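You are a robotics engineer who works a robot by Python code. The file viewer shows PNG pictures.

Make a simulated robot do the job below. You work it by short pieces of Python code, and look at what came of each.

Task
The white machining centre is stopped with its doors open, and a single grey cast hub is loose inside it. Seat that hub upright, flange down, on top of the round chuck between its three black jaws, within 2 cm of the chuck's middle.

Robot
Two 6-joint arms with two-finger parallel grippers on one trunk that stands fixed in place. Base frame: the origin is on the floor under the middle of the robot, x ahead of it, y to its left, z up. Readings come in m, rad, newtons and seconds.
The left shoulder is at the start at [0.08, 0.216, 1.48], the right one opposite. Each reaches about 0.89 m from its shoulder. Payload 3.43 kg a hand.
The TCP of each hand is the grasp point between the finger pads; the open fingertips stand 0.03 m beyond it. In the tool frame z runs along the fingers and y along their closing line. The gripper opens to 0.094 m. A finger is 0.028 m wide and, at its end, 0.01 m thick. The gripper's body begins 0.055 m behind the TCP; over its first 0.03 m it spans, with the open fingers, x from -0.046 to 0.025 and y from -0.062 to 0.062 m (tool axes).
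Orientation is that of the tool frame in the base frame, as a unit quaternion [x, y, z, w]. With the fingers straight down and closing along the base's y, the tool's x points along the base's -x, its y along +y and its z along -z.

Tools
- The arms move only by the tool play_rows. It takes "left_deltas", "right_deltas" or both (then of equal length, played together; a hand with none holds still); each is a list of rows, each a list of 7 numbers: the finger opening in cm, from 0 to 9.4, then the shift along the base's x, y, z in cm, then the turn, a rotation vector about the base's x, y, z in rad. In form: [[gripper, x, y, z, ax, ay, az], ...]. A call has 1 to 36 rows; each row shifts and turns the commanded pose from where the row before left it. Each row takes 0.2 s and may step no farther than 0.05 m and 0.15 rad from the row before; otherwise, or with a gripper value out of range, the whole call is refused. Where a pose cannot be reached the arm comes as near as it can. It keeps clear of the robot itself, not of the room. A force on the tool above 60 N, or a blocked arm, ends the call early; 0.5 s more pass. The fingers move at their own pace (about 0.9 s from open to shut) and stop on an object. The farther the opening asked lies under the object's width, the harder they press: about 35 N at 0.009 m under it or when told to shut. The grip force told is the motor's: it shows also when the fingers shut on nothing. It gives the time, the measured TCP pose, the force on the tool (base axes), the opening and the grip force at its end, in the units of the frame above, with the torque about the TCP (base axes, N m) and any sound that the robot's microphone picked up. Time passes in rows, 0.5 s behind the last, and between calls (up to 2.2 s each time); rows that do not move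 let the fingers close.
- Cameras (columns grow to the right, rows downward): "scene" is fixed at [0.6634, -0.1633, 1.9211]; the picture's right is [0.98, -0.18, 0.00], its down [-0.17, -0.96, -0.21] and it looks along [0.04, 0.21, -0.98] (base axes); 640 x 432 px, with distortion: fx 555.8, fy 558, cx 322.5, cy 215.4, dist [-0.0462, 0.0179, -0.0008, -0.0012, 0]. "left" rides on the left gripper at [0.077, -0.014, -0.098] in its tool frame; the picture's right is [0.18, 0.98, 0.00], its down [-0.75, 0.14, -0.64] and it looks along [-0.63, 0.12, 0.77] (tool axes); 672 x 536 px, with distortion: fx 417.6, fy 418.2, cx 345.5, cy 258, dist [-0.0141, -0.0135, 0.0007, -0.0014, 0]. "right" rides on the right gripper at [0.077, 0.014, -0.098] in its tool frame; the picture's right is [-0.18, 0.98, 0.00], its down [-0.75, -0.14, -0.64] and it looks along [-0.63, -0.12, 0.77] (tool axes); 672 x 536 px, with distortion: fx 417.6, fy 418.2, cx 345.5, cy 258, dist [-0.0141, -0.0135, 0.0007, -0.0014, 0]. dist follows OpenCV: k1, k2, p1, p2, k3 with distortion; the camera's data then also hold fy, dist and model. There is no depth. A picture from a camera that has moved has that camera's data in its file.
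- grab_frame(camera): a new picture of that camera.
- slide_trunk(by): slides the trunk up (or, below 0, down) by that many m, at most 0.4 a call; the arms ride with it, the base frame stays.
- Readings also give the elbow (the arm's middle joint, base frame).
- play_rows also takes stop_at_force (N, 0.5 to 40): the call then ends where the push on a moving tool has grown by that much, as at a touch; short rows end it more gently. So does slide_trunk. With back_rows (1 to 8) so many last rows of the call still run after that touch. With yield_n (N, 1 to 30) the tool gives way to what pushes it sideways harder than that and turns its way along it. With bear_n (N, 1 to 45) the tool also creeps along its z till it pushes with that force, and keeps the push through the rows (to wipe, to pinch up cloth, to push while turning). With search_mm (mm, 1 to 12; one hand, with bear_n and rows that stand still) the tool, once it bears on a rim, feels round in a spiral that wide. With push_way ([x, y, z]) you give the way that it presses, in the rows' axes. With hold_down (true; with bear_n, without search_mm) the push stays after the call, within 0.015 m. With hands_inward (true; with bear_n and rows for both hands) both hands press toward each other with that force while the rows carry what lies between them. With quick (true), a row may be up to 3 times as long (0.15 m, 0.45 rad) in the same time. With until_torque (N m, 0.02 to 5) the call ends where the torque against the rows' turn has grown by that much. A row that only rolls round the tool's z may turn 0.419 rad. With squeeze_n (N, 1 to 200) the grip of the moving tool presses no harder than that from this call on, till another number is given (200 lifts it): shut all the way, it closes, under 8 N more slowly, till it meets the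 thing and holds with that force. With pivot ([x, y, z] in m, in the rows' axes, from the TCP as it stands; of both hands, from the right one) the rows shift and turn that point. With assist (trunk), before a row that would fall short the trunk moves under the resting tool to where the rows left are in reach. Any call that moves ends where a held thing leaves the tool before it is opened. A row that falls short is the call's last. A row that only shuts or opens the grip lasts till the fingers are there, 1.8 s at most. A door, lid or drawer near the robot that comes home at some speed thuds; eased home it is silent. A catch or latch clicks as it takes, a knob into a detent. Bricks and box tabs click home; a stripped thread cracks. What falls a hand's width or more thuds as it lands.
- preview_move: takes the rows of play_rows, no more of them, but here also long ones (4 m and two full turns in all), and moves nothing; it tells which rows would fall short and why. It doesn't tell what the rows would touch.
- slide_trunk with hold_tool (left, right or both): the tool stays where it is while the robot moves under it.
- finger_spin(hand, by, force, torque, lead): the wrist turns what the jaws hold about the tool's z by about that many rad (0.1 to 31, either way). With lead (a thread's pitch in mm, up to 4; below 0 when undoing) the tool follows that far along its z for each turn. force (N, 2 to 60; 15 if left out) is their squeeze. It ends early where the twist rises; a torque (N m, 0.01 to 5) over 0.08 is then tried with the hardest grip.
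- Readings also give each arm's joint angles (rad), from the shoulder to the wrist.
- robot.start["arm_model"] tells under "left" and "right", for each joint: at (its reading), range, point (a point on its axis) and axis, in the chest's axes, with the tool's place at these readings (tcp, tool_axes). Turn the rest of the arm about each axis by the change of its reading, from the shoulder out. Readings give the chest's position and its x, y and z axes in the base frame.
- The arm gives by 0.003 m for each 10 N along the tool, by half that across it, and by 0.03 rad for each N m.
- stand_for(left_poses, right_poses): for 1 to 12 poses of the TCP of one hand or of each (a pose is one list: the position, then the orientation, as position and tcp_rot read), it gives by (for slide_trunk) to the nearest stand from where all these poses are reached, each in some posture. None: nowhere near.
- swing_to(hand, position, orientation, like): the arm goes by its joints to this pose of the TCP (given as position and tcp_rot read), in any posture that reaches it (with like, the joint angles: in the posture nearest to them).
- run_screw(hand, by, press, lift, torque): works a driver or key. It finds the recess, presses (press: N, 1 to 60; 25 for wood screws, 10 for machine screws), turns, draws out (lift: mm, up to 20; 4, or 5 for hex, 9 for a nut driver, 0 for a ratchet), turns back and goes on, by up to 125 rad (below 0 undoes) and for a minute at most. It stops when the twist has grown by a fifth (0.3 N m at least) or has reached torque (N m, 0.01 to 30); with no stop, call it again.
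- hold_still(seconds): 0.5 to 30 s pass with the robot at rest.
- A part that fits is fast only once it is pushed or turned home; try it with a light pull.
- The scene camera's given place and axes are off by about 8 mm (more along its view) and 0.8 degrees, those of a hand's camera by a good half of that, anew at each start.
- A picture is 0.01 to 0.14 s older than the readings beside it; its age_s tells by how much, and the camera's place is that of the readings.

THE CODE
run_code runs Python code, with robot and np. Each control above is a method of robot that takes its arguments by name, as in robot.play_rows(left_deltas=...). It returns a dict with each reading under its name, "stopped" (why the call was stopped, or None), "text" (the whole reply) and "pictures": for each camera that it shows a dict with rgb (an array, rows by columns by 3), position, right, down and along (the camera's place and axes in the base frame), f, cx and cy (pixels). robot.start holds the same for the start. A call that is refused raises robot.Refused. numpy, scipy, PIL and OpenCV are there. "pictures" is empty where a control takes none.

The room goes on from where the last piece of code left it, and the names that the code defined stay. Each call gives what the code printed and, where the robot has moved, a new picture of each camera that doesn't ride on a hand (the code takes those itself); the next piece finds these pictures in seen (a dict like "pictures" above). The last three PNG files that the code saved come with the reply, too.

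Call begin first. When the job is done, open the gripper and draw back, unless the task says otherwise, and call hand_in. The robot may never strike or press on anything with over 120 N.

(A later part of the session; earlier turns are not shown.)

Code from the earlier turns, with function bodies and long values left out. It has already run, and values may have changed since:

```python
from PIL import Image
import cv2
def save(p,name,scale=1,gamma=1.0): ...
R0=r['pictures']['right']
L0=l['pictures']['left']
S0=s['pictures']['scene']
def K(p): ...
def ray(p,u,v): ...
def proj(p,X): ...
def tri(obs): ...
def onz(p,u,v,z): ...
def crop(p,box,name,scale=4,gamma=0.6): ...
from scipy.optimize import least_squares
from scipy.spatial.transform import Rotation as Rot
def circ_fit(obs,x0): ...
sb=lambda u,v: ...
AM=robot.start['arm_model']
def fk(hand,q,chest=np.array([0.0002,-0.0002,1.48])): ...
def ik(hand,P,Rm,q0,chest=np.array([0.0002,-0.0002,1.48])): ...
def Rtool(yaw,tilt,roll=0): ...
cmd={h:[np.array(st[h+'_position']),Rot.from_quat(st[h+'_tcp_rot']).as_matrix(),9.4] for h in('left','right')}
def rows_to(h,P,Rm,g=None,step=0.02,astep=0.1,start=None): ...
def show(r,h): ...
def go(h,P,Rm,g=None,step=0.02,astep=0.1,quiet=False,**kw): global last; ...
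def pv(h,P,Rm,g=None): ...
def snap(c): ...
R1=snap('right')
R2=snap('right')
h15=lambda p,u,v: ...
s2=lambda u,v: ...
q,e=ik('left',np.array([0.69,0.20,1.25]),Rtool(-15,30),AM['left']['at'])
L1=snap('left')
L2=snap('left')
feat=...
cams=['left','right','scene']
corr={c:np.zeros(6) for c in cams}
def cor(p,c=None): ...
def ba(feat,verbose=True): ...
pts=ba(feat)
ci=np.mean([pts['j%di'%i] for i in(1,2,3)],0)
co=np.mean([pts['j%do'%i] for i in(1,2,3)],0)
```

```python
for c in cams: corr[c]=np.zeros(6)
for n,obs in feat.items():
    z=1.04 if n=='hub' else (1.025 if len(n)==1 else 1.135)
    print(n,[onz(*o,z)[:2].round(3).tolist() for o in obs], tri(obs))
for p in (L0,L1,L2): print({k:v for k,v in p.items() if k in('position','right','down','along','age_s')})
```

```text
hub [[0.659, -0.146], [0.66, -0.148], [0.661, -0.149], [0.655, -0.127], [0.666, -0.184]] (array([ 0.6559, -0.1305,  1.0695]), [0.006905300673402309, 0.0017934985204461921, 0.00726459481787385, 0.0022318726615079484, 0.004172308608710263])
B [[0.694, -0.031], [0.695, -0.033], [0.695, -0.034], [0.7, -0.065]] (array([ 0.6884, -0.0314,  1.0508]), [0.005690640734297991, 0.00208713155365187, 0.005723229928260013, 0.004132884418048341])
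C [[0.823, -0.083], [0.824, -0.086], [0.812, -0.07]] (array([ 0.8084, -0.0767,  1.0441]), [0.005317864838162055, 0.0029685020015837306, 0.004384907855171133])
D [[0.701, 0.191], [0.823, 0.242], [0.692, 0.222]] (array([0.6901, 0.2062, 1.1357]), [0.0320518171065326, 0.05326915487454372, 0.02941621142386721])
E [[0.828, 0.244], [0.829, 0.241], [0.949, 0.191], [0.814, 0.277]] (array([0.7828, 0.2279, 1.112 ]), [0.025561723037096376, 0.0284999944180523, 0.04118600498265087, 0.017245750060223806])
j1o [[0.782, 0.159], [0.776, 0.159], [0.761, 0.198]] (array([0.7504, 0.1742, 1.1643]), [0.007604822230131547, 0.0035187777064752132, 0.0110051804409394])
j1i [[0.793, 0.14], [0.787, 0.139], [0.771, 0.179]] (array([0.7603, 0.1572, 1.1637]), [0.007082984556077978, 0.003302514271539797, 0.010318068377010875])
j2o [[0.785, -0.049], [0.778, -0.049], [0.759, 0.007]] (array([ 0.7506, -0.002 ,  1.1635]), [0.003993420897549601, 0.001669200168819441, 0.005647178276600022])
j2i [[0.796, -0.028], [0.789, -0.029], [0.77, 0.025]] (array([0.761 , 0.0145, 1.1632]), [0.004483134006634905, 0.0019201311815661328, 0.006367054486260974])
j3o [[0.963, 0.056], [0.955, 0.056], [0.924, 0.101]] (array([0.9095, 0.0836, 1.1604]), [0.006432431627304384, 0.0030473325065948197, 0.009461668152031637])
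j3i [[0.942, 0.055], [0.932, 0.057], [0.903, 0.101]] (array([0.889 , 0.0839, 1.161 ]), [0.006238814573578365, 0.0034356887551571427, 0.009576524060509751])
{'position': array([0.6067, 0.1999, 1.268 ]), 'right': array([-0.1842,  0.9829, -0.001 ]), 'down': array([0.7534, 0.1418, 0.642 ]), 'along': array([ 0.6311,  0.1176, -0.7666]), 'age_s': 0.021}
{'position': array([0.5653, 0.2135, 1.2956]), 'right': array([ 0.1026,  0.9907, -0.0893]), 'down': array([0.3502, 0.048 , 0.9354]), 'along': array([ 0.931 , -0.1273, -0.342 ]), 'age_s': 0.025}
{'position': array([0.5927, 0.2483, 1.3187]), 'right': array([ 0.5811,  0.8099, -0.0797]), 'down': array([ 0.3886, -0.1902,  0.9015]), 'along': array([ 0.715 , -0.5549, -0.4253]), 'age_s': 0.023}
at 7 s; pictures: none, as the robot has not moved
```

```python
feat['D']=[h15(L0,451,167),sb(79,274)]
feat['E']=[h15(L0,524,419),h15(L1,665,90),h15(L2,839,21),sb(332,112)]
pts=ba(feat)
ci=np.mean([pts['j%di'%i] for i in(1,2,3)],0);co=np.mean([pts['j%do'%i] for i in(1,2,3)],0);print(ci,co)
print([np.linalg.norm((pts[n]-ci)[:2]).round(4) for n in pts])
```

```text
left [ 0.0023  0.0018  0.0039  0.0072 -0.006   0.0032]
right [-0.0012  0.007   0.0024 -0.0014 -0.004   0.0043]
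scene [-0.0006  0.0021  0.0236 -0.0145  0.0071  0.0005]
hub [ 0.6585 -0.1392  1.0658] [0.0005 0.001  0.0025] [(-0.3, 1.1), (0.8, -0.7), (-0.8, 0.6), (-0.1, 0.1), (-0.2, -0.9)]
B [ 0.6911 -0.0366  1.0502] [0.0005 0.0005 0.0023] [(-0.8, 0.2), (0.9, -1.2), (0.3, 0.5), (-0.6, -0.1)]
C [ 0.8078 -0.0847  1.0488] [0.0014 0.0009 0.0028] [(-1.0, -0.6), (0.3, 0.2), (-0.0, -0.6)]
D [0.6954 0.1926 1.0415] [0.0012 0.001  0.0037] [(-0.3, -0.5), (0.3, -0.3)]
E [0.8097 0.2411 1.0454] [0.0019 0.0012 0.0029] [(0.4, 1.5), (2.2, -1.0), (-1.0, 0.7), (-0.1, 0.8)]
j1o [0.7585 0.1671 1.154 ] [0.0013 0.0009 0.002 ] [(0.7, 0.2), (-0.5, 0.0), (0.0, 0.2)]
j1i [0.7681 0.1498 1.154 ] [0.0013 0.0009 0.002 ] [(0.2, 0.3), (-0.3, -0.4), (0.1, -0.0)]
j2o [ 0.7562 -0.0115  1.1563] [0.0009 0.0009 0.002 ] [(0.1, 0.3), (0.4, -0.1), (-0.2, 0.2)]
j2i [0.7669 0.0051 1.1557] [0.001  0.0009 0.002 ] [(-0.0, 0.6), (0.4, -0.4), (-0.2, 0.2)]
j3o [0.9129 0.0768 1.1542] [0.0017 0.001  0.0022] [(0.1, 0.4), (-1.0, -0.9), (0.2, -0.3)]
j3i [0.893  0.0769 1.1547] [0.0016 0.001  0.0022] [(0.3, -0.1), (-0.8, -0.1), (0.1, -0.2)]
[0.8093 0.0773 1.1548] [0.8092 0.0775 1.1548]
[np.float64(0.2639), np.float64(0.1642), np.float64(0.162), np.float64(0.1621), np.float64(0.1638), np.float64(0.1032), np.float64(0.0834), np.float64(0.1035), np.float64(0.0837), np.float64(0.1036), np.float64(0.0836)]
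at 7 s; pictures: none, as the robot has not moved
```

```python
sb2=lambda u,v:(S0,280+(u+.5)/4-.5,40+(v+.5)/4-.5)
feat['A']=[sb2(6,557)];feat['H']=[sb2(752,722)];feat['G']=[sb2(803,428)]
feat['F']=[h15(L2,796,213)]
bang={'G':0,'F':45,'E':90,'D':135,'A':180,'B':225,'C':270,'H':315}
jang={'1':120,'2':240,'3':0}
def model(g):
    cx,cy,zb,rb,ab,zj,ri,ro,aj=g[:9]
    o={'hub':g[9:12]}
    for n,a in bang.items(): o[n]=np.array([cx+rb*np.cos(np.radians(a)+ab),cy+rb*np.sin(np.radians(a)+ab),zb])
    for n,a in jang.items():
        for s_,r_ in(('i',ri),('o',ro)): o['j'+n+s_]=np.array([cx+r_*np.cos(np.radians(a)+aj),cy+r_*np.sin(np.radians(a)+aj),zj])
    return o
sig={'left':[.003,.003,.004,.005,.005,.005],'right':[.003,.003,.004,.005,.005,.005],'scene':[.005,.005,.01,.008,.008,.008]}
def ba2():
    vs=[]
    for n in feat:
        for p,u,v in feat[n]:
            if p['cam']!='scene' and not any(p is w for w in vs): vs.append(p)
    def cc(x,p):
        k=cams.index(p['cam']);c=x[6*k:6*k+6].copy()
        for j,w in enumerate(vs):
            if w is p: c+=x[30+6*j:36+6*j]
        return c
    x0=np.r_[np.zeros(18),[.809,.077,1.045,.163,0,1.155,.0835,.1035,0,.6585,-.139,1.06],np.zeros(6*len(vs))]
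    def f(x):
        o=model(x[18:30]);out=[]
        for n in feat:
            for p,u,v in feat[n]: out+=list((proj(cor(p,cc(x,p)),o[n])[0]-[u,v])/(0.4 if p['cam']=='scene' else 0.8))
        for k,c in enumerate(cams): out+=list(x[6*k:6*k+6]/sig[c])
        out+=list(x[30:]/np.tile([.0005]*3+[.002]*3,len(vs)))
        return np.array(out)
    s=least_squares(f,x0,x_scale=0.01);sd=np.sqrt(np.diag(np.linalg.inv(s.jac.T@s.jac)))
    for k,c in enumerate(cams): corr[c]=s.x[6*k:6*k+6];print(c,corr[c])
    for p in vs: p['own']=cc(s.x,p)
    print(s.x[18:30],'\n',sd[18:30],'chi2',2*s.cost,len(s.fun)-len(s.x))
    return s.x[18:30]
G=ba2()
def cv(p): return cor(p,p.get('own'))
def circ(c,r,z,n=120):
    a=np.linspace(0,2*np.pi,n);return np.stack([c[0]+r*np.cos(a),c[1]+r*np.sin(a),np.full(n,z)],1)
def overlay(p,curves,name=None,scale=2,box=None,gamma=0.6):
    a=((p['rgb'].astype(np.float32)/255)**gamma*255).astype(np.uint8)
    box=box or (0,0,a.shape[1],a.shape[0])
    a=cv2.resize(np.ascontiguousarray(a[box[1]:box[3],box[0]:box[2]]),None,fx=scale,fy=scale,interpolation=cv2.INTER_CUBIC)
    q=cv(p)
    for C,col in curves:
        C=np.atleast_2d(C);ok=(C-q['position'])@q['along']>0.03
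        uv=(proj(q,C)-box[:2]+.5)*scale-.5
        for (u,v),o in zip(uv,ok):
            if o and abs(u)<5000 and abs(v)<5000: cv2.circle(a,(int(round(u)),int(round(v))),1,col,-1)
    if name: Image.fromarray(a).save(name)
    return a
def cfit(obs,x0,fix=None):
    def f(x):
        x=np.r_[fix,x] if fix is not None else x
        out=[]
        for p,u,v in obs:
            uv=proj(cv(p),circ(x[:2],x[3],x[2],1500));out.append(np.min(np.linalg.norm(uv-[u,v],axis=1))*np.sign(np.hypot(*(onz(cv(p),u,v,x[2])[:2]-x[:2]))-x[3]))
        return np.array(out)
    s=least_squares(f,x0,diff_step=1e-4,x_scale=0.01);return s.x.round(4),s.fun.round(1)
rim=[sb2(100,430),sb2(140,270),sb2(440,110),sb2(640,185),sb2(775,440),sb2(720,630),sb2(600,725),sb2(470,756),sb2(230,683),sb2(135,572),h15(L0,0,203),h15(L0,100,237),h15(L0,285,343),h15(R0,945,303),h15(R0,1005,278),h15(L2,500,83),h15(L2,360,112),h15(L2,605,96),h15(L2,480,385),h15(L1,300,12),h15(L1,400,45),h15(L1,500,322),h15(R1,955,15),h15(R1,915,125)]
print('rim',cfit(rim,[1.13,.125],G[:2]))
top=[h15(R0,193,165),h15(R0,270,83),h15(R0,401,200),h15(R0,330,279),h15(R1,400,236),h15(R1,495,315),h15(R1,415,385),h15(R2,549,270),h15(R2,461,340),h15(R2,634,340),h15(R2,549,408),h15(L2,23,150),h15(L2,120,214)]
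print('top',cfit(top,[.6585,-.139,1.06,.034]))
fl=[h15(R0,189,90),h15(R0,483,130),h15(R0,430,245),h15(R1,294,220),h15(R1,552,240),h15(R2,419,260),h15(R2,667,250)]+[(S0,260+u/8-.5,260+v/8-.5) for u,v in((147,460),(719,460),(435,742))]
print('flange',cfit(fl,[1.01,.057],G[9:11]))
```

```text
left [ 0.0039  0.0006  0.0004  0.003  -0.0006  0.0068]
right [-0.0006  0.0055  0.0038 -0.0004 -0.0049  0.0044]
scene [-0.0022  0.0065  0.0138 -0.0082  0.0073 -0.0077]
[ 0.8088  0.0802  1.0457  0.1649  0.0001  1.1546  0.0845  0.1046 -0.0003  0.6588 -0.14    1.0619] 
 [0.0011 0.0009 0.0021 0.0009 0.0031 0.0018 0.0005 0.0006 0.0034 0.0008 0.001  0.0021] chi2 79.59118797419656 68
rim (array([1.1308, 0.1241]), array([-0.6, -0.5, -0.4, -0.8,  0.8,  2.6,  1.6,  0.6,  0.1,  0.2,  0.8,  0.1, -0.8, -1.1, -0.4, -1.3, -0.9, -1.1,  0.3, -2.3,  0.4, -2.5,  2.3,
        1.3]))
top (array([ 0.6591, -0.1387,  1.0654,  0.033 ]), array([ 0.5, -0.9, -0.3,  0.4, -0.6,  0.3, -0.3,  0.4,  1.2,  0.1, -0.9,  0.5, -0.6]))
flange (array([1.0044, 0.0576]), array([-1.1,  1. ,  4.2, -1.4, -0.3, -0.5, -1.2, -0.3, -0.2, -0.5]))
at 7 s; pictures: none, as the robot has not moved
```

```python
H=np.array([0.659,-0.1393]);CC=np.array([0.809,0.080])
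cur=[(circ(H,.033,1.064),(255,0,0)),(circ(H,.033,1.012),(0,255,0)),(circ(H,.0575,1.010),(255,255,0)),(circ(H,.0575,0.997),(0,255,255)),(circ(CC,.125,1.131,300),(255,0,255)),(circ(CC,.2,1.04,400),(255,128,0))]
a=overlay(L2,cur,None,5,(0,0,160,160));b=overlay(R2,cur,None,4,(260,80,460,280))
Image.fromarray(np.hstack([a,b])).save('a.png')
a=overlay(R0,cur,None,4,(120,0,330,200));b=overlay(R1,cur,None,4,(180,60,390,260))
Image.fromarray(np.hstack([a,b])).save('b.png')
T=lambda obs:tri([(cv(p),u,v) for p,u,v in obs])
print('door',T([h15(R1,95,315),s2(503,785),h15(R2,378,482)]))
print('door2',T([h15(R1,42,292),s2(474,785)]))
print('sill corner',T([h15(R1,158,303),h15(R2,410,457),s2(533,768)]))
for z in (1.0,1.03,1.06,1.09):
    print(z,'white inner edge',[onz(cv(p),u,v,z)[0].round(3) for p,u,v in(h15(R2,20,10),h15(R2,195,320),h15(R1,30,150),s2(460,790),s2(374,110))])
# jaw inner top corners
print(T([h15(L1,378,209),h15(L2,552,242)]),T([h15(L1,431,247),h15(L2,612,263)]))
print(T([h15(L1,157,209),h15(L2,389,305)]),T([h15(L1,158,245),h15(L2,403,335)]))
for roll in(0,):
  for nm,P,yaw in(('grasp',[*H,1.05],-15),('lift',[*H,1.245],0),('over',[*CC,1.245],22),('place',[*CC,1.18],22)):
    q,e=ik('right',np.array(P),Rtool(yaw,40,roll),AM['right']['at']);print(nm,q.round(2),round(e,4),fk('right',q)[2][[3,5]].round(3).tolist())
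```

```text
door (array([ 0.5488, -0.2378,  1.0303]), [0.0021582214907843096, 0.0022423847559538902, 8.504906735858752e-05])
door2 (array([ 0.5281, -0.234 ,  1.0343]), [0.0026257793380209476, 0.002625779338020898])
sill corner (array([ 0.5695, -0.2292,  1.0197]), [0.002857459972042885, 0.0026715485501282474, 0.0006084877085692182])
1.0 white inner edge [np.float64(0.488), np.float64(0.483), np.float64(0.502), np.float64(0.509), np.float64(0.513)]
1.03 white inner edge [np.float64(0.51), np.float64(0.505), np.float64(0.516), np.float64(0.514), np.float64(0.518)]
1.06 white inner edge [np.float64(0.531), np.float64(0.527), np.float64(0.53), np.float64(0.519), np.float64(0.523)]
1.09 white inner edge [np.float64(0.553), np.float64(0.549), np.float64(0.543), np.float64(0.524), np.float64(0.528)]
(array([0.7674, 0.1273, 1.1486]), [0.0001895600796401924, 0.00018956007964012348]) (array([0.7883, 0.1445, 1.1524]), [0.0001791069859367585, 0.00017910698593675005])
(array([0.7617, 0.0355, 1.1532]), [0.0006727766808379379, 0.0006727766808377155]) (array([0.7871, 0.0189, 1.1533]), [0.00011759387664964639, 0.00011759387664977324])
grasp [-0.24  0.33  0.    1.54 -0.33 -1.25  0.51] 0.0 [[0.226, -0.18, 1.149], [0.532, -0.105, 1.207]]
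lift [-0.17  0.54  0.    1.89 -0.11 -1.73  0.11] 0.0 [[0.293, -0.179, 1.188], [0.527, -0.139, 1.402]]
over [-0.39  1.1   0.    0.75 -0.   -1.15  0.  ] 0.0 [[0.395, -0.088, 1.349], [0.687, 0.031, 1.402]]
place [-0.39  1.07  0.    0.61 -0.   -0.98  0.  ] 0.0 [[0.391, -0.09, 1.338], [0.687, 0.031, 1.337]]
at 7 s; pictures: a.png, b.png
```

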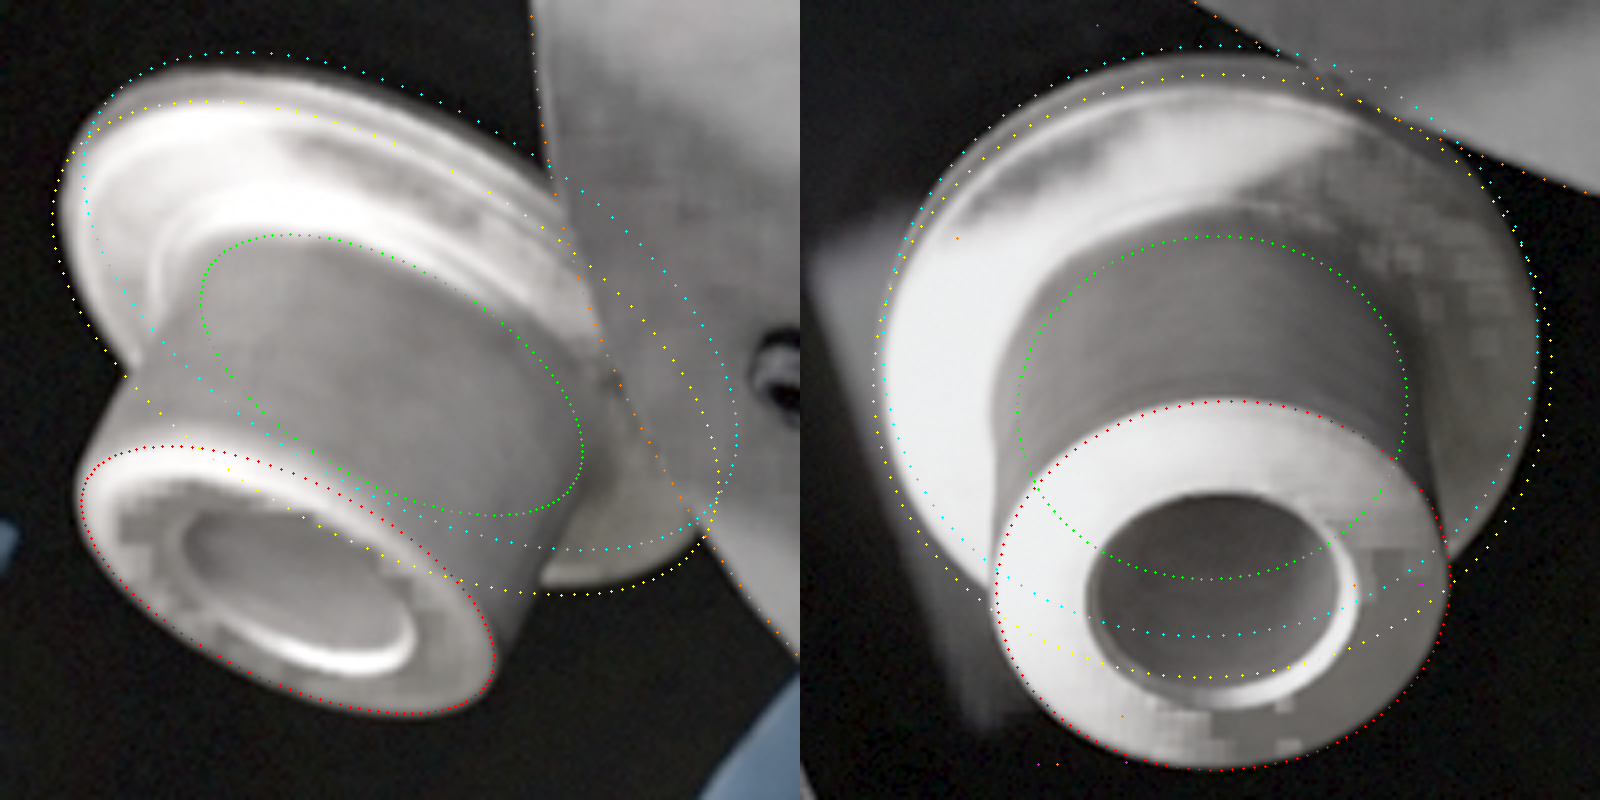

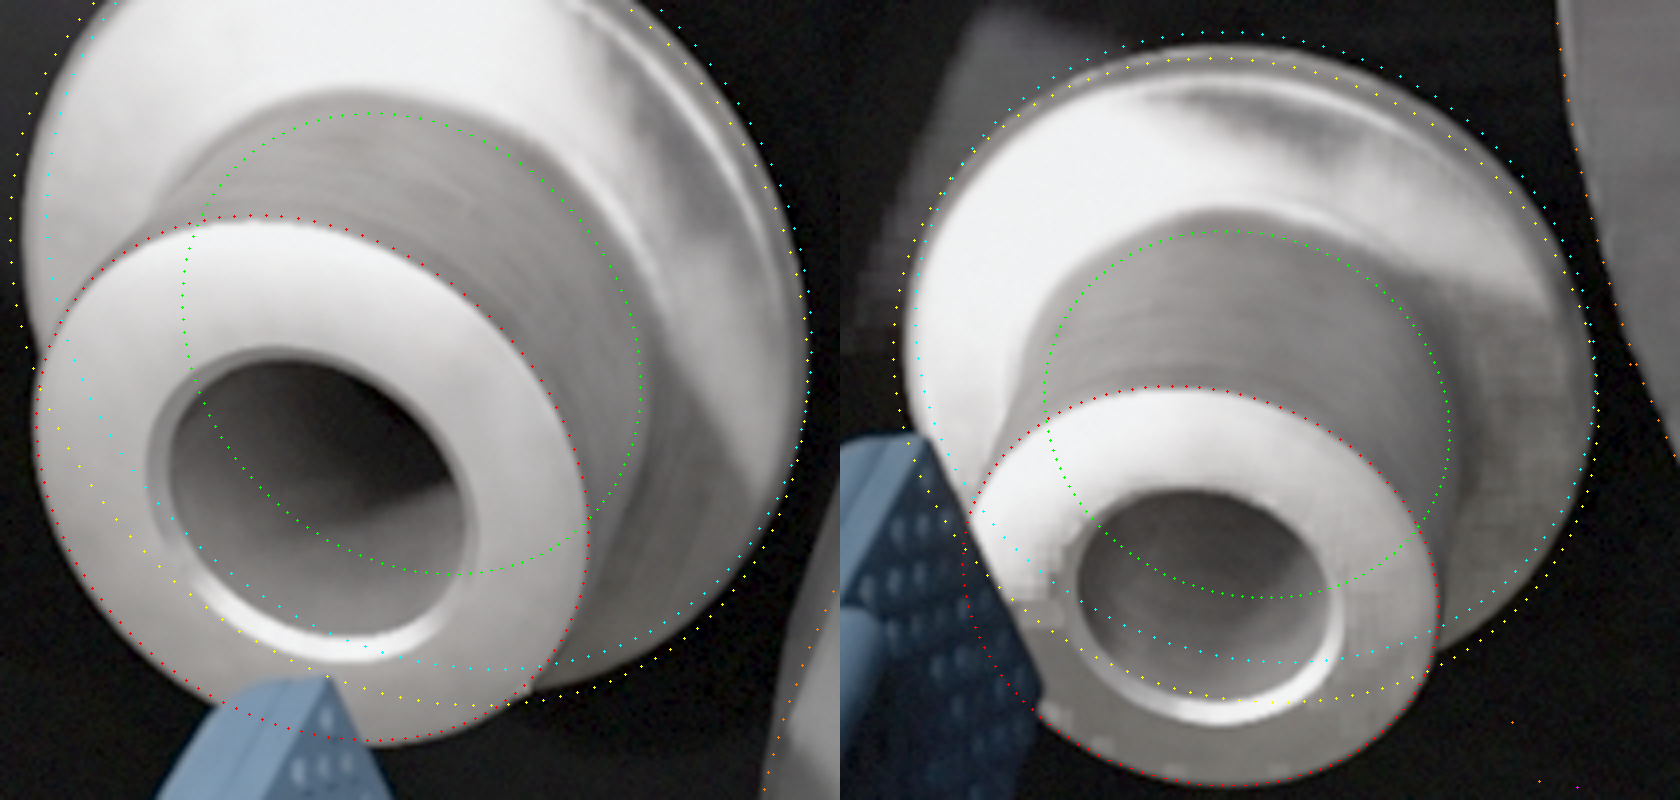

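```python
YG=-35;TG=40
Rg=Rtool(YG,TG)
for z in(1.15,1.056):
    q,e=ik('right',np.array([*H,z]),Rg,AM['right']['at']);print(q.round(2),round(e,4),fk('right',q)[2][[3,5]].round(3).tolist())
fw=np.array([np.cos(np.radians(YG)),np.sin(np.radians(YG)),0])
Pg=np.array([*H,1.056])-0.008*fw
Ppre=Pg-0.03*fw+[0,0,0.085]
pv('right',Ppre,Rg)
r=go('right',Ppre,Rg,step=0.015,astep=0.07)
R3=snap('right')
r=go('left',[0.66,0.17,1.22],Rtool(-80,20));L3=snap('left');S3=snap('scene')
cur=[(circ(H,.033,1.064),(255,0,0)),(circ(H,.055,1.010),(255,255,0)),(circ(CC,.125,1.131,300),(255,0,255)),(circ(CC,.2,1.04,400),(255,128,0))]
overlay(R3,cur,'r.png');overlay(L3,cur,'l.png');overlay(S3,cur,'s.png')
```

```text
[-0.31  0.49  0.    1.61 -0.54 -1.63  0.76] 0.0 [[0.273, -0.153, 1.178], [0.551, -0.064, 1.307]]
[-0.31  0.41  0.    1.43 -0.55 -1.4   0.89] 0.0 [[0.25, -0.161, 1.163], [0.551, -0.064, 1.213]]
every row is in reach
stopped None t 11.2
   position [0.6285, -0.118, 1.1428]
   tcp_rot [0.283, 0.896, -0.104, 0.327]
   ft_force [0.3, 0.5, 0.0]
   wrist_torque [0.01, -0.01, 0.01]
   grip_width 0.0939
   grasp_force 0.1
   joint angles [-0.377, 0.424, 0.0, 1.698, -0.574, -1.67, 0.796]
   elbow [0.2536, -0.1501, 1.1649]
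   ["right joints allow a turn about the tool's z of: [2.094, -3.665]", 'trunk travel left (down, up): [-0.811, 0.029]', 'chest position: [0.0001, -0.0003, 1.4796]']
stopped None t 11.9
   position [0.6809, 0.1783, 1.2544]
   tcp_rot [0.415, 0.884, -0.09, 0.197]
   ft_force [-0.5, 0.2, 0.3]
   wrist_torque [-0.02, -0.02, 0.03]
   grip_width 0.094
   grasp_force 0.0
   joint angles [0.052, 0.796, 0.0, 1.517, 0.379, -2.007, -0.714]
   elbow [0.3627, 0.2297, 1.2536]
   ['left hand out of reach, approached as far as the arm can: row 2 (row 2: joint 5 at its end (1 is at the shoulder); short by 0.006 m and 0.087 rad)', "left joints allow a turn about the tool's z of: [2.269, -3.665]", 'trunk travel left (down, up): [-0.811, 0.029]', 'chest position: [0.0004, 0.0, 1.4796]']
at 12 s; pictures: scene, r.png, l.png, s.png
```

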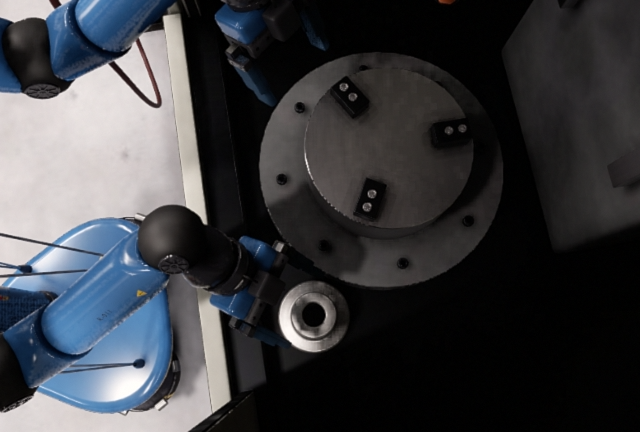

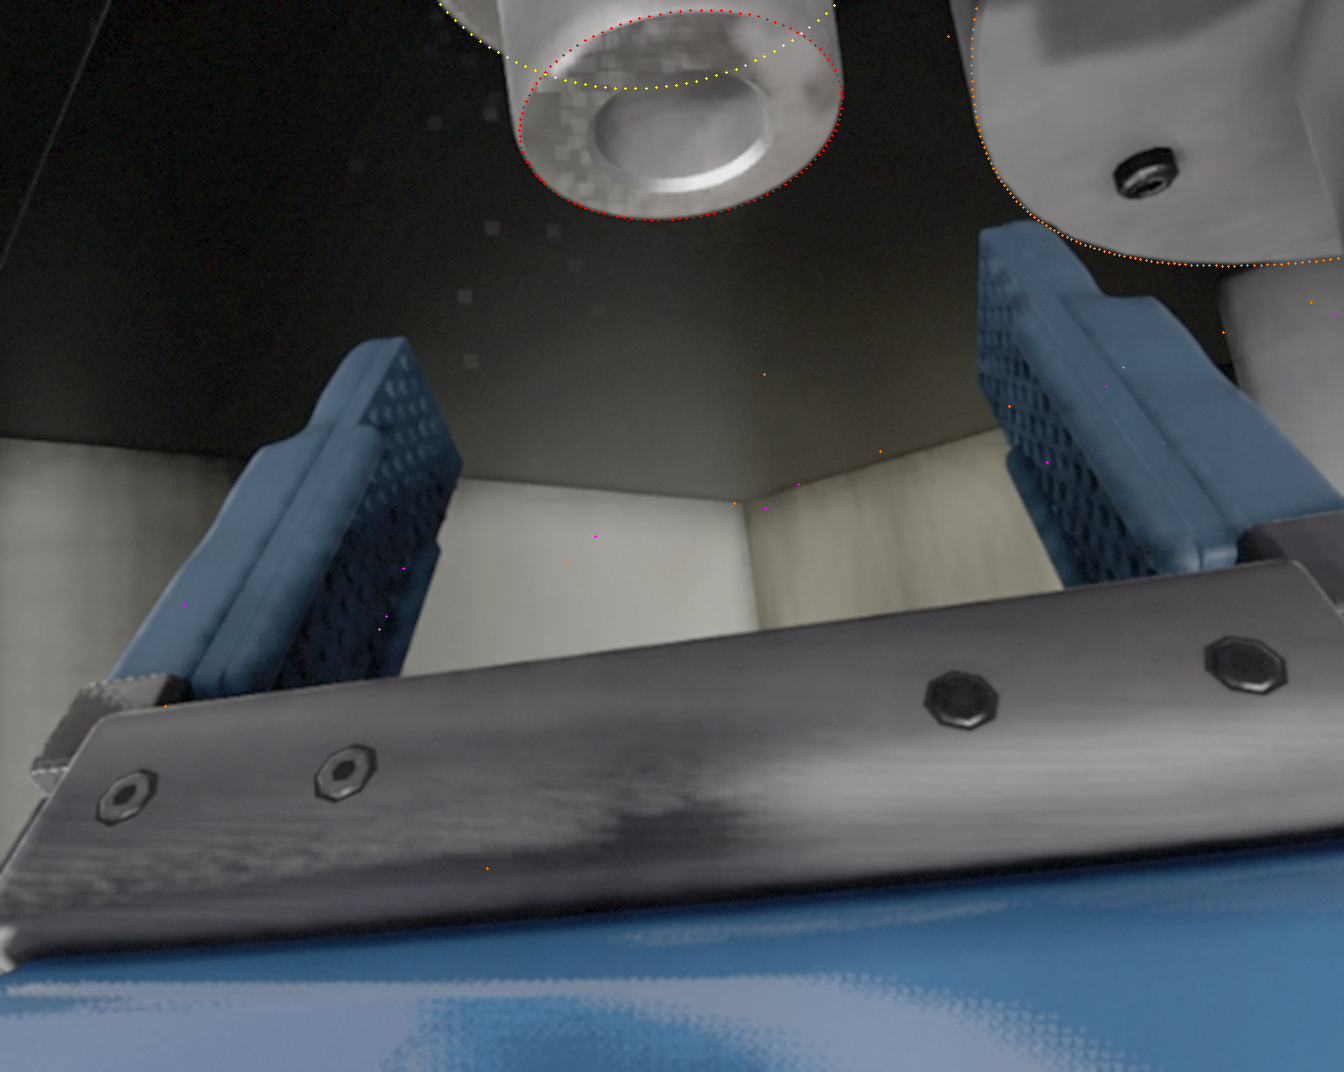

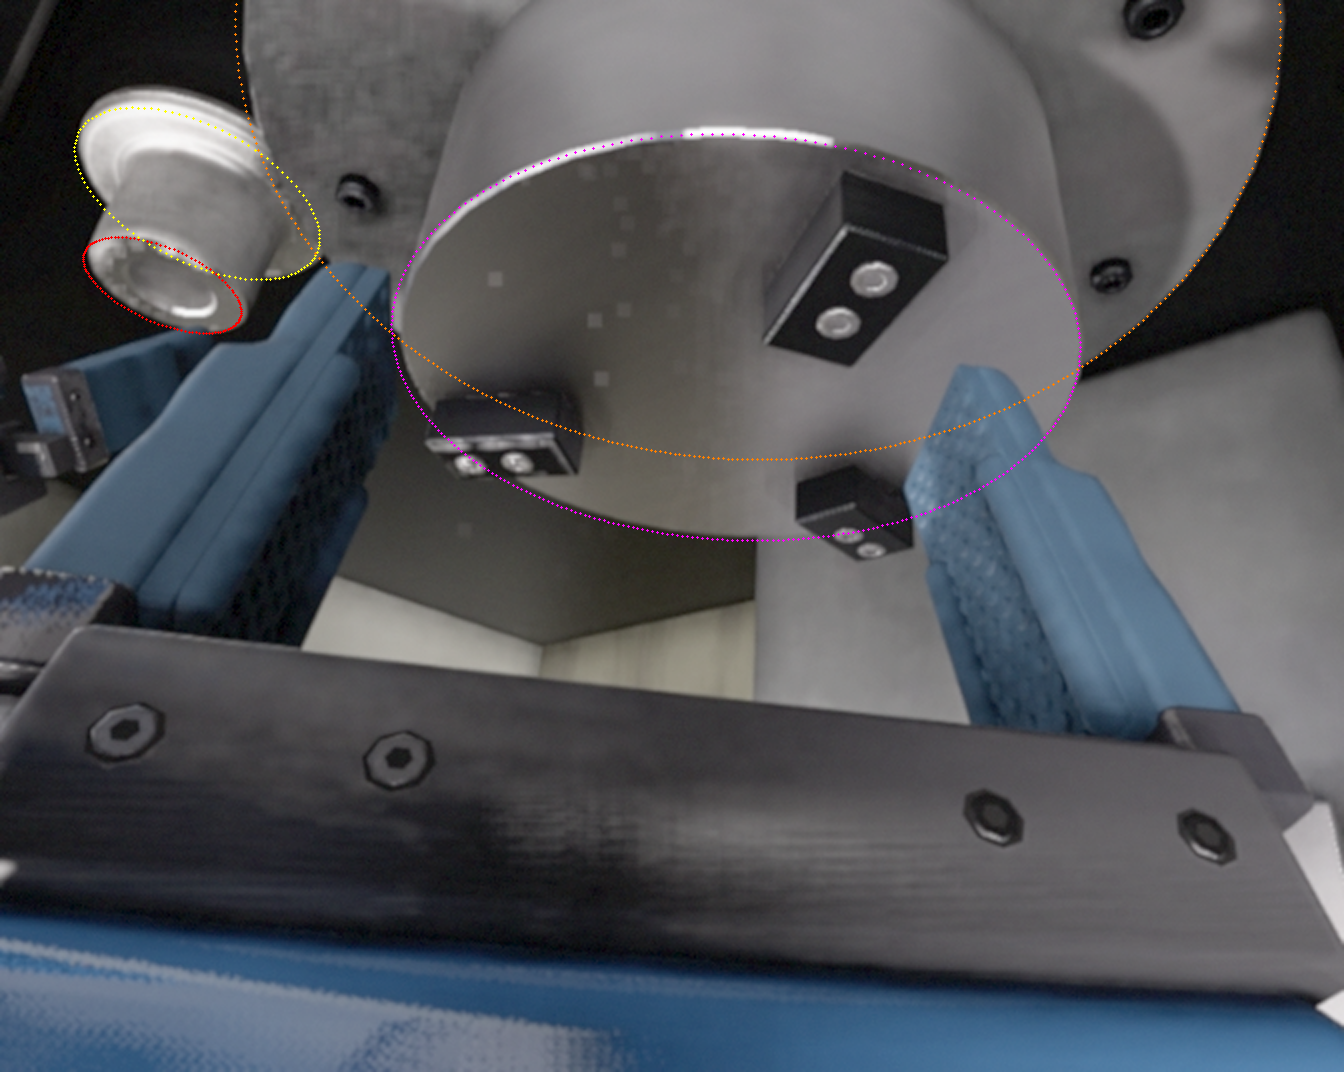

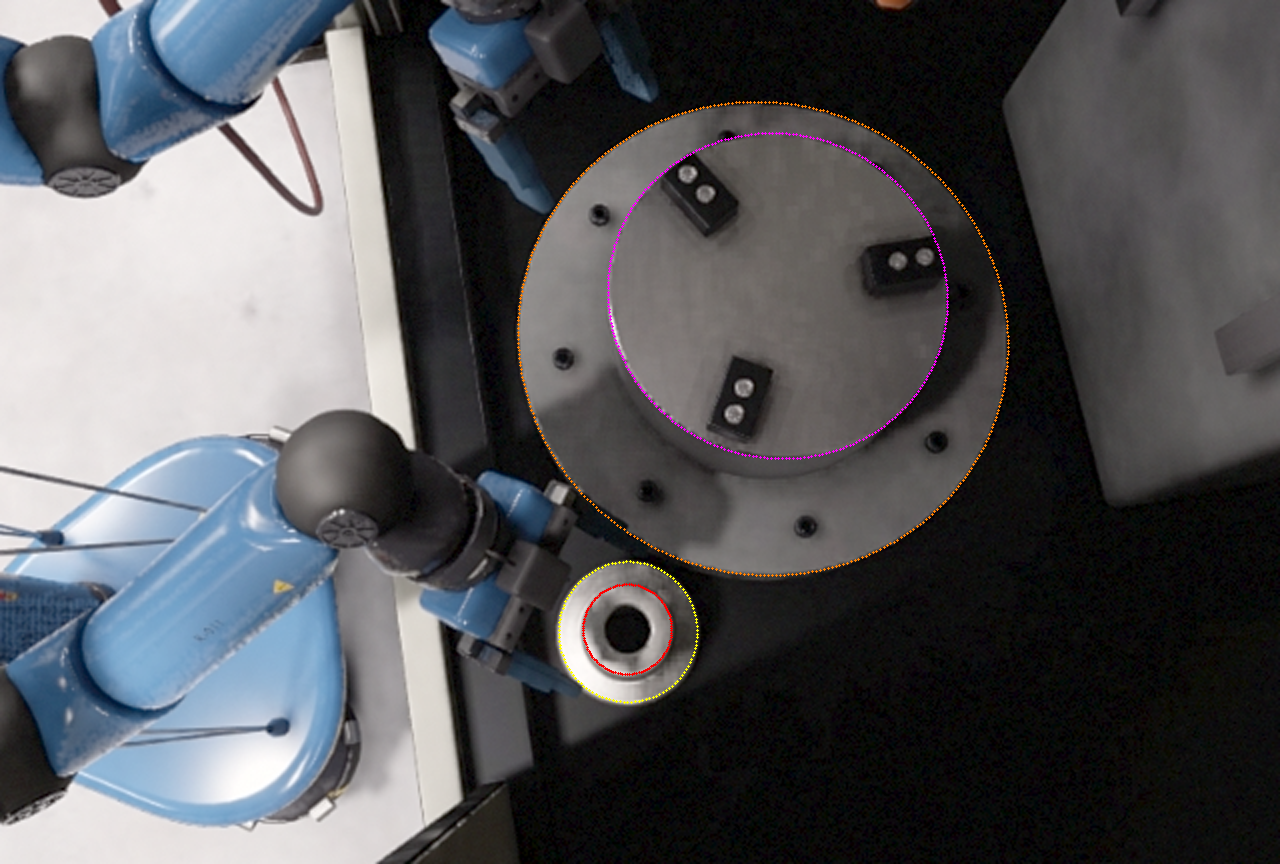

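```python
def sync(h,r=None):
    r=r or last;cmd[h]=[np.array(r[h+'_position']),Rot.from_quat(r[h+'_tcp_rot']).as_matrix(),cmd[h][2]]
sync('left')
Rt=Rtool(-90,0);Pt=np.array([0.6643,-0.067,1.1634])
for z in(1.26,1.28,1.30):
    print(z,[(Rt.T@(onz(cv(S0),u,v,z)-Pt)).round(3).tolist() for u,v in((297,158),(318,158))])
for loc in([0.077,0.014,-0.098],[0.10,0.03,-0.085],[0.10,-0.005,-0.085],[0.105,0.03,-0.115],[0.105,-0.005,-0.115]):
    print(loc,(Pg+Rg@np.array(loc)).round(3))
r=go('right',Pg-0.012*fw+[0,0,0.035],Rg,g=8.8,step=0.01,stop_at_force=5)
R4=snap('right');L4=snap('left')
overlay(R4,cur,'r.png',1.5);overlay(L4,cur,'l.png',4,(0,0,260,260))
```

```text
1.26 [[0.108, 0.007, -0.097], [0.104, 0.032, -0.097]]
1.28 [[0.102, 0.006, -0.117], [0.098, 0.031, -0.117]]
1.3 [[0.095, 0.006, -0.137], [0.091, 0.03, -0.137]]
[0.077, 0.014, -0.098] [ 0.561 -0.053  1.082]
[0.1, 0.03, -0.085] [ 0.562 -0.035  1.057]
[0.1, -0.005, -0.085] [ 0.542 -0.064  1.057]
[0.105, 0.03, -0.115] [ 0.543 -0.022  1.077]
[0.105, -0.005, -0.115] [ 0.523 -0.05   1.077]
stopped None t 14.5
   position [0.6445, -0.1292, 1.0932]
   tcp_rot [0.284, 0.895, -0.105, 0.327]
   ft_force [-0.5, -0.7, -0.1]
   wrist_torque [-0.01, 0.0, 0.01]
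   grip_width 0.088
   grasp_force 0.0
   joint angles [-0.344, 0.403, 0.0, 1.564, -0.557, -1.525, 0.855]
   elbow [0.2459, -0.1558, 1.1583]
   ["right joints allow a turn about the tool's z of: [2.094, -3.84]", 'trunk travel left (down, up): [-0.811, 0.029]', 'chest position: [0.0004, -0.0001, 1.4796]']
at 14 s; pictures: scene, r.png, l.png
```

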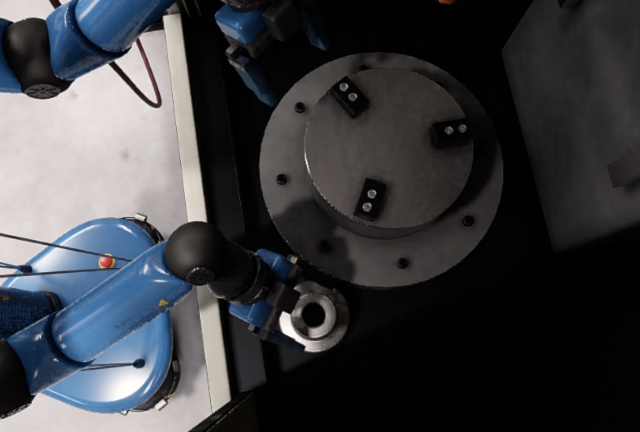

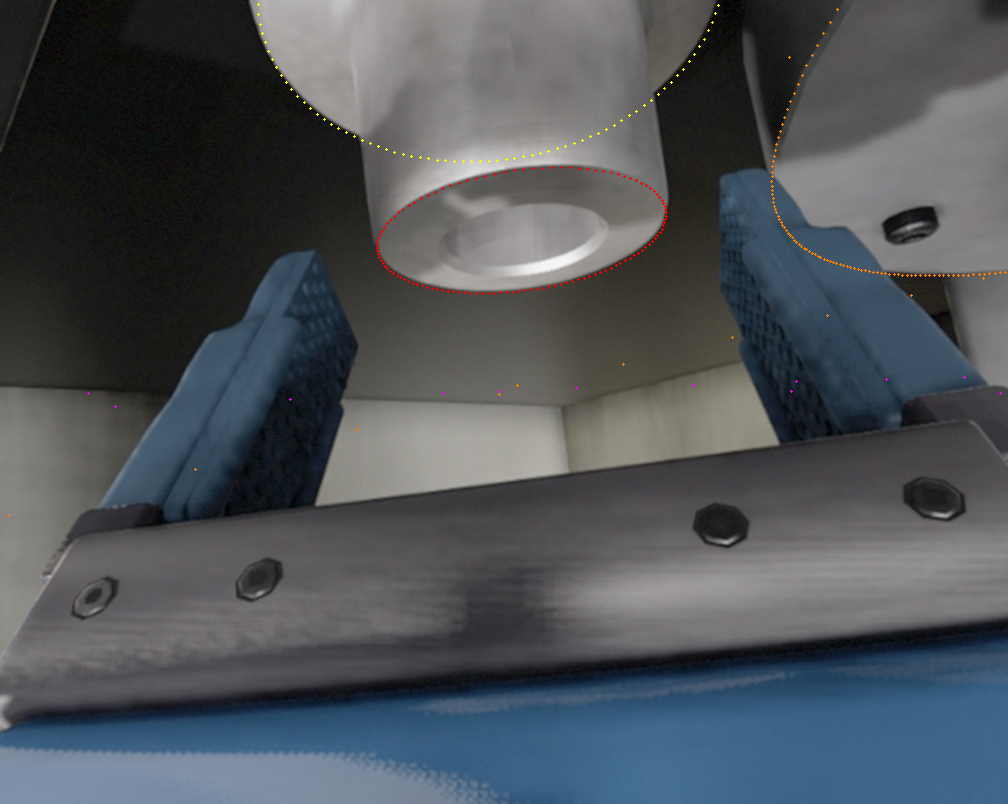

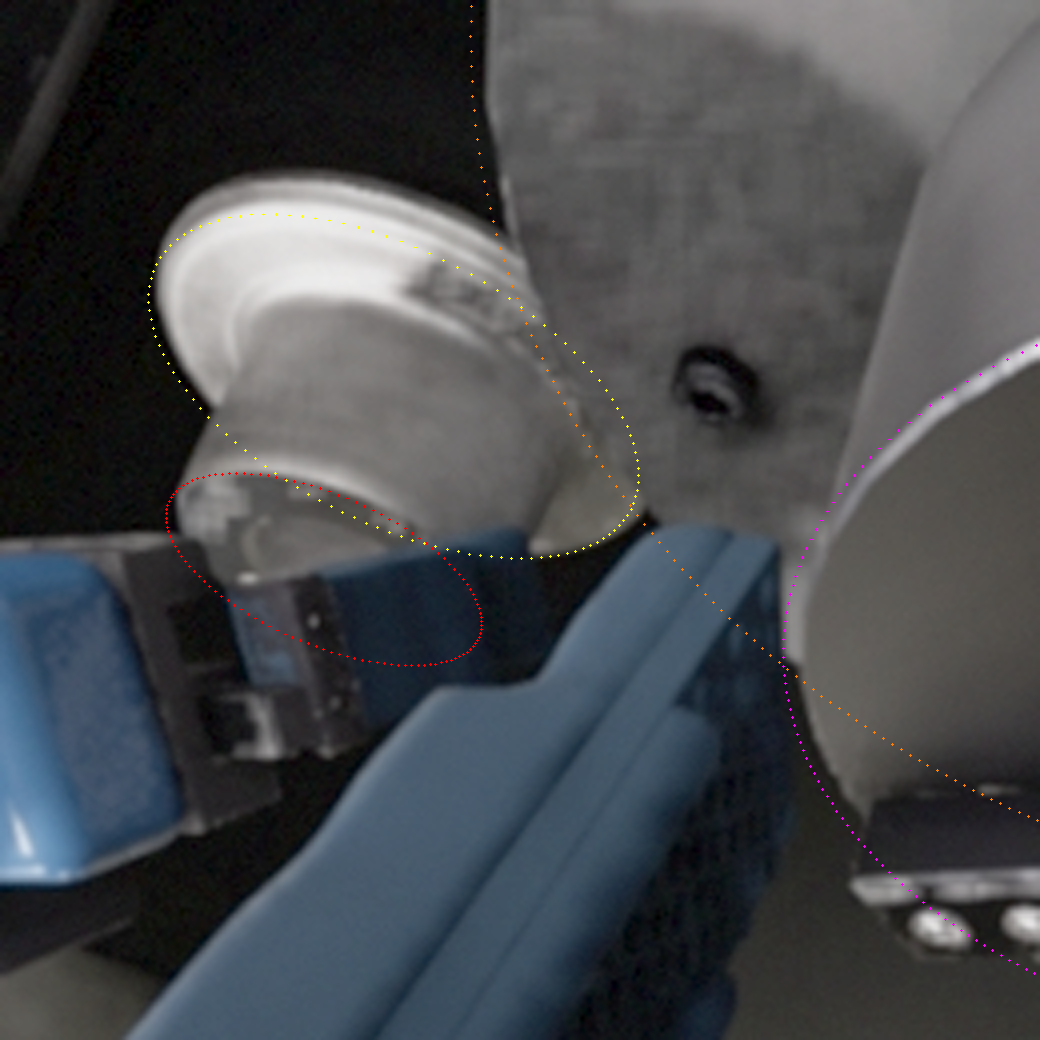

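```python
cmd['right'][0]=cmd['right'][0]+[0.001,-0.001,0.0015]
r=go('right',Pg,Rg,g=8.5,step=0.005,stop_at_force=4)
R5=snap('right');L5=snap('left')
print(Pg)
overlay(R5,cur,'r.png',1.5);overlay(L5,cur,'l.png',4,(0,0,260,260))
```

```text
stopped None t 16.6
   position [0.6518, -0.1342, 1.0548]
   tcp_rot [0.284, 0.895, -0.105, 0.327]
   ft_force [-0.6, 0.0, 0.1]
   wrist_torque [0.0, 0.02, -0.07]
   grip_width 0.0851
   grasp_force 0.1
   joint angles [-0.33, 0.398, 0.0, 1.45, -0.559, -1.419, 0.906]
   elbow [0.2452, -0.1582, 1.16]
   ["right joints allow a turn about the tool's z of: [2.094, -3.84]", 'trunk travel left (down, up): [-0.811, 0.029]', 'chest position: [0.0004, -0.0001, 1.4796]']
[ 0.6524 -0.1347  1.056 ]
at 17 s; pictures: scene, r.png, l.png
```

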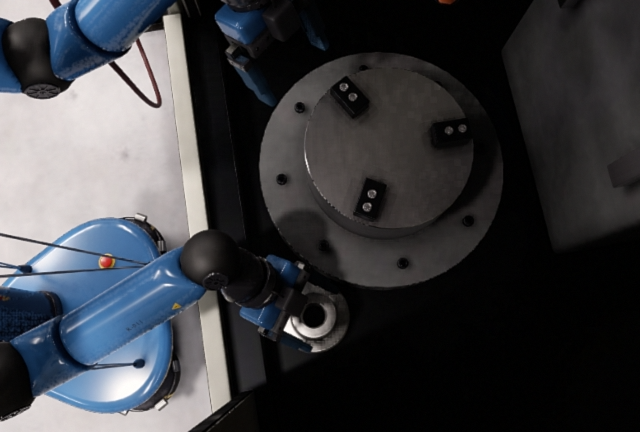

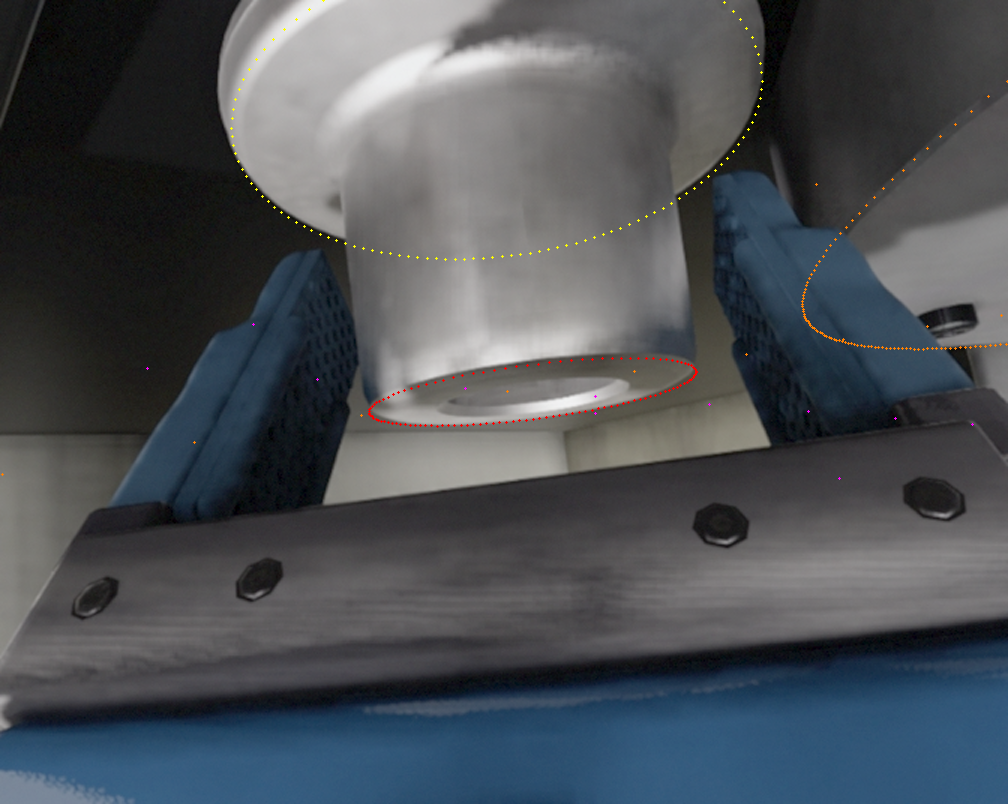

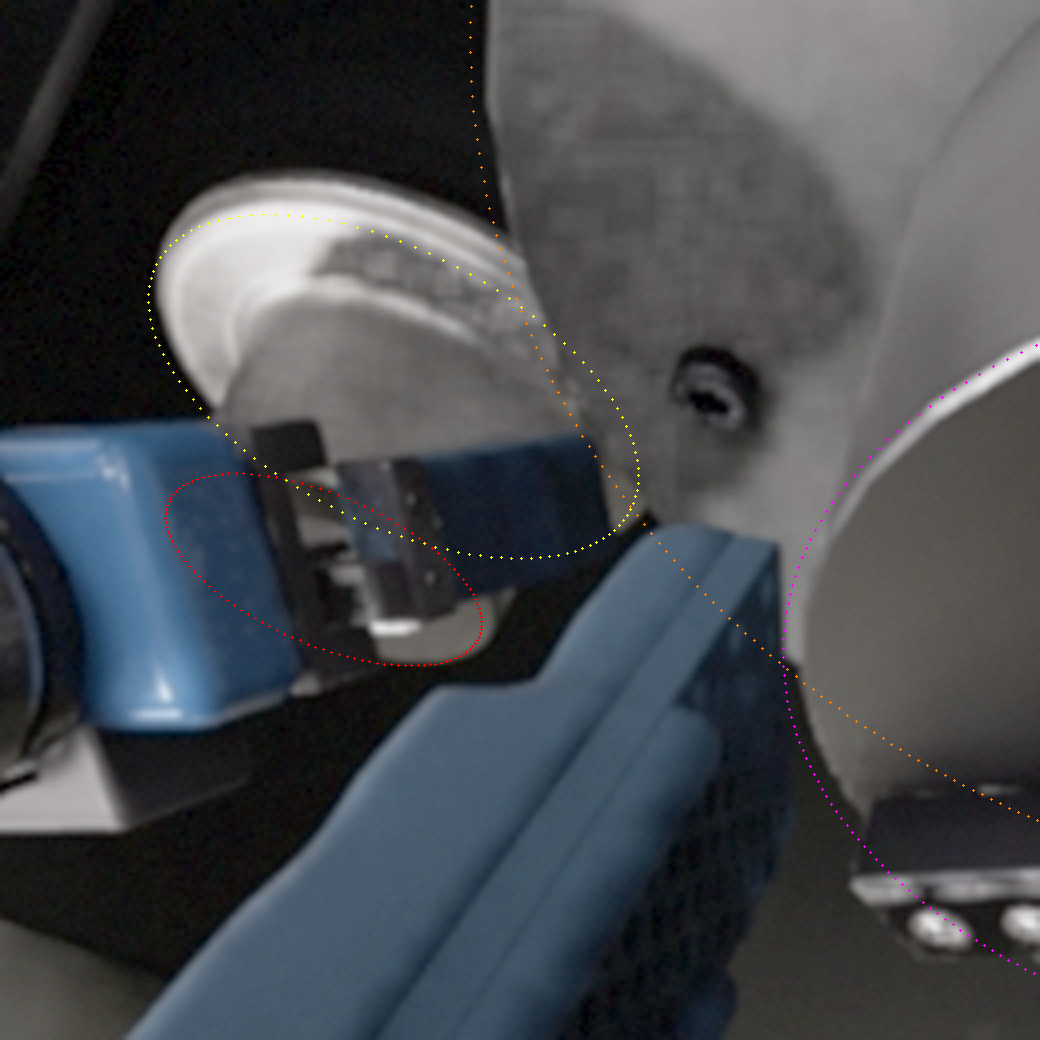

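```python
r=robot.play_rows(right_deltas=[[0,0,0,0,0,0,0]]*5);last=r;cmd['right'][2]=0;show(r,'right')
Pgrasp=np.array(r['right_position']);Rgrasp=Rot.from_quat(r['right_tcp_rot']).as_matrix()
R6=snap('right')
r=go('right',Pg+[0,0,0.02],Rg,step=0.004)
r=robot.hold_still(seconds=1.0);show(r,'right')
R7=snap('right');L7=snap('left')
Image.fromarray(np.hstack([overlay(R6,[],None,1.3),overlay(R7,[],None,1.3)])).save('r.png');overlay(L7,cur,'l.png',4,(0,0,260,260))
```

```text
stopped None t 18.1
   position [0.6524, -0.1336, 1.0548]
   tcp_rot [0.284, 0.896, -0.105, 0.326]
   ft_force [-2.3, 0.5, -0.3]
   wrist_torque [-0.02, -0.04, 0.01]
   grip_width 0.0729
   grasp_force 34.9
   joint angles [-0.33, 0.396, 0.0, 1.454, -0.557, -1.421, 0.906]
   elbow [0.2452, -0.1582, 1.16]
   ["right joints allow a turn about the tool's z of: [2.094, -3.84]", 'trunk travel left (down, up): [-0.811, 0.029]', 'chest position: [0.0003, -0.0001, 1.4796]']
stopped None t 20.6
   position [0.6517, -0.1338, 1.0744]
   tcp_rot [0.285, 0.896, -0.103, 0.326]
   ft_force [-0.7, -1.1, 0.7]
   wrist_torque [-0.05, 0.14, -0.08]
   grip_width 0.0681
   grasp_force 34.7
   joint angles [-0.328, 0.408, 0.0, 1.499, -0.548, -1.466, 0.876]
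   elbow [0.2476, -0.1581, 1.1606]
   ["right joints allow a turn about the tool's z of: [2.094, -3.84]", 'trunk travel left (down, up): [-0.811, 0.029]', 'chest position: [-0.0001, -0.0006, 1.48]']
stopped None t 21.6
   position [0.6517, -0.1338, 1.0744]
   tcp_rot [0.285, 0.896, -0.103, 0.326]
   ft_force [-0.1, 0.6, 1.0]
   wrist_torque [0.0, 0.04, -0.01]
   grip_width 0.0681
   grasp_force 34.9
   joint angles [-0.328, 0.408, 0.0, 1.501, -0.548, -1.466, 0.876]
   elbow [0.2514, -0.1596, 1.1637]
   ['trunk travel left (down, up): [-0.811, 0.029]', 'chest position: [0.0002, -0.0007, 1.48]']
at 22 s; pictures: scene, r.png, l.png
```

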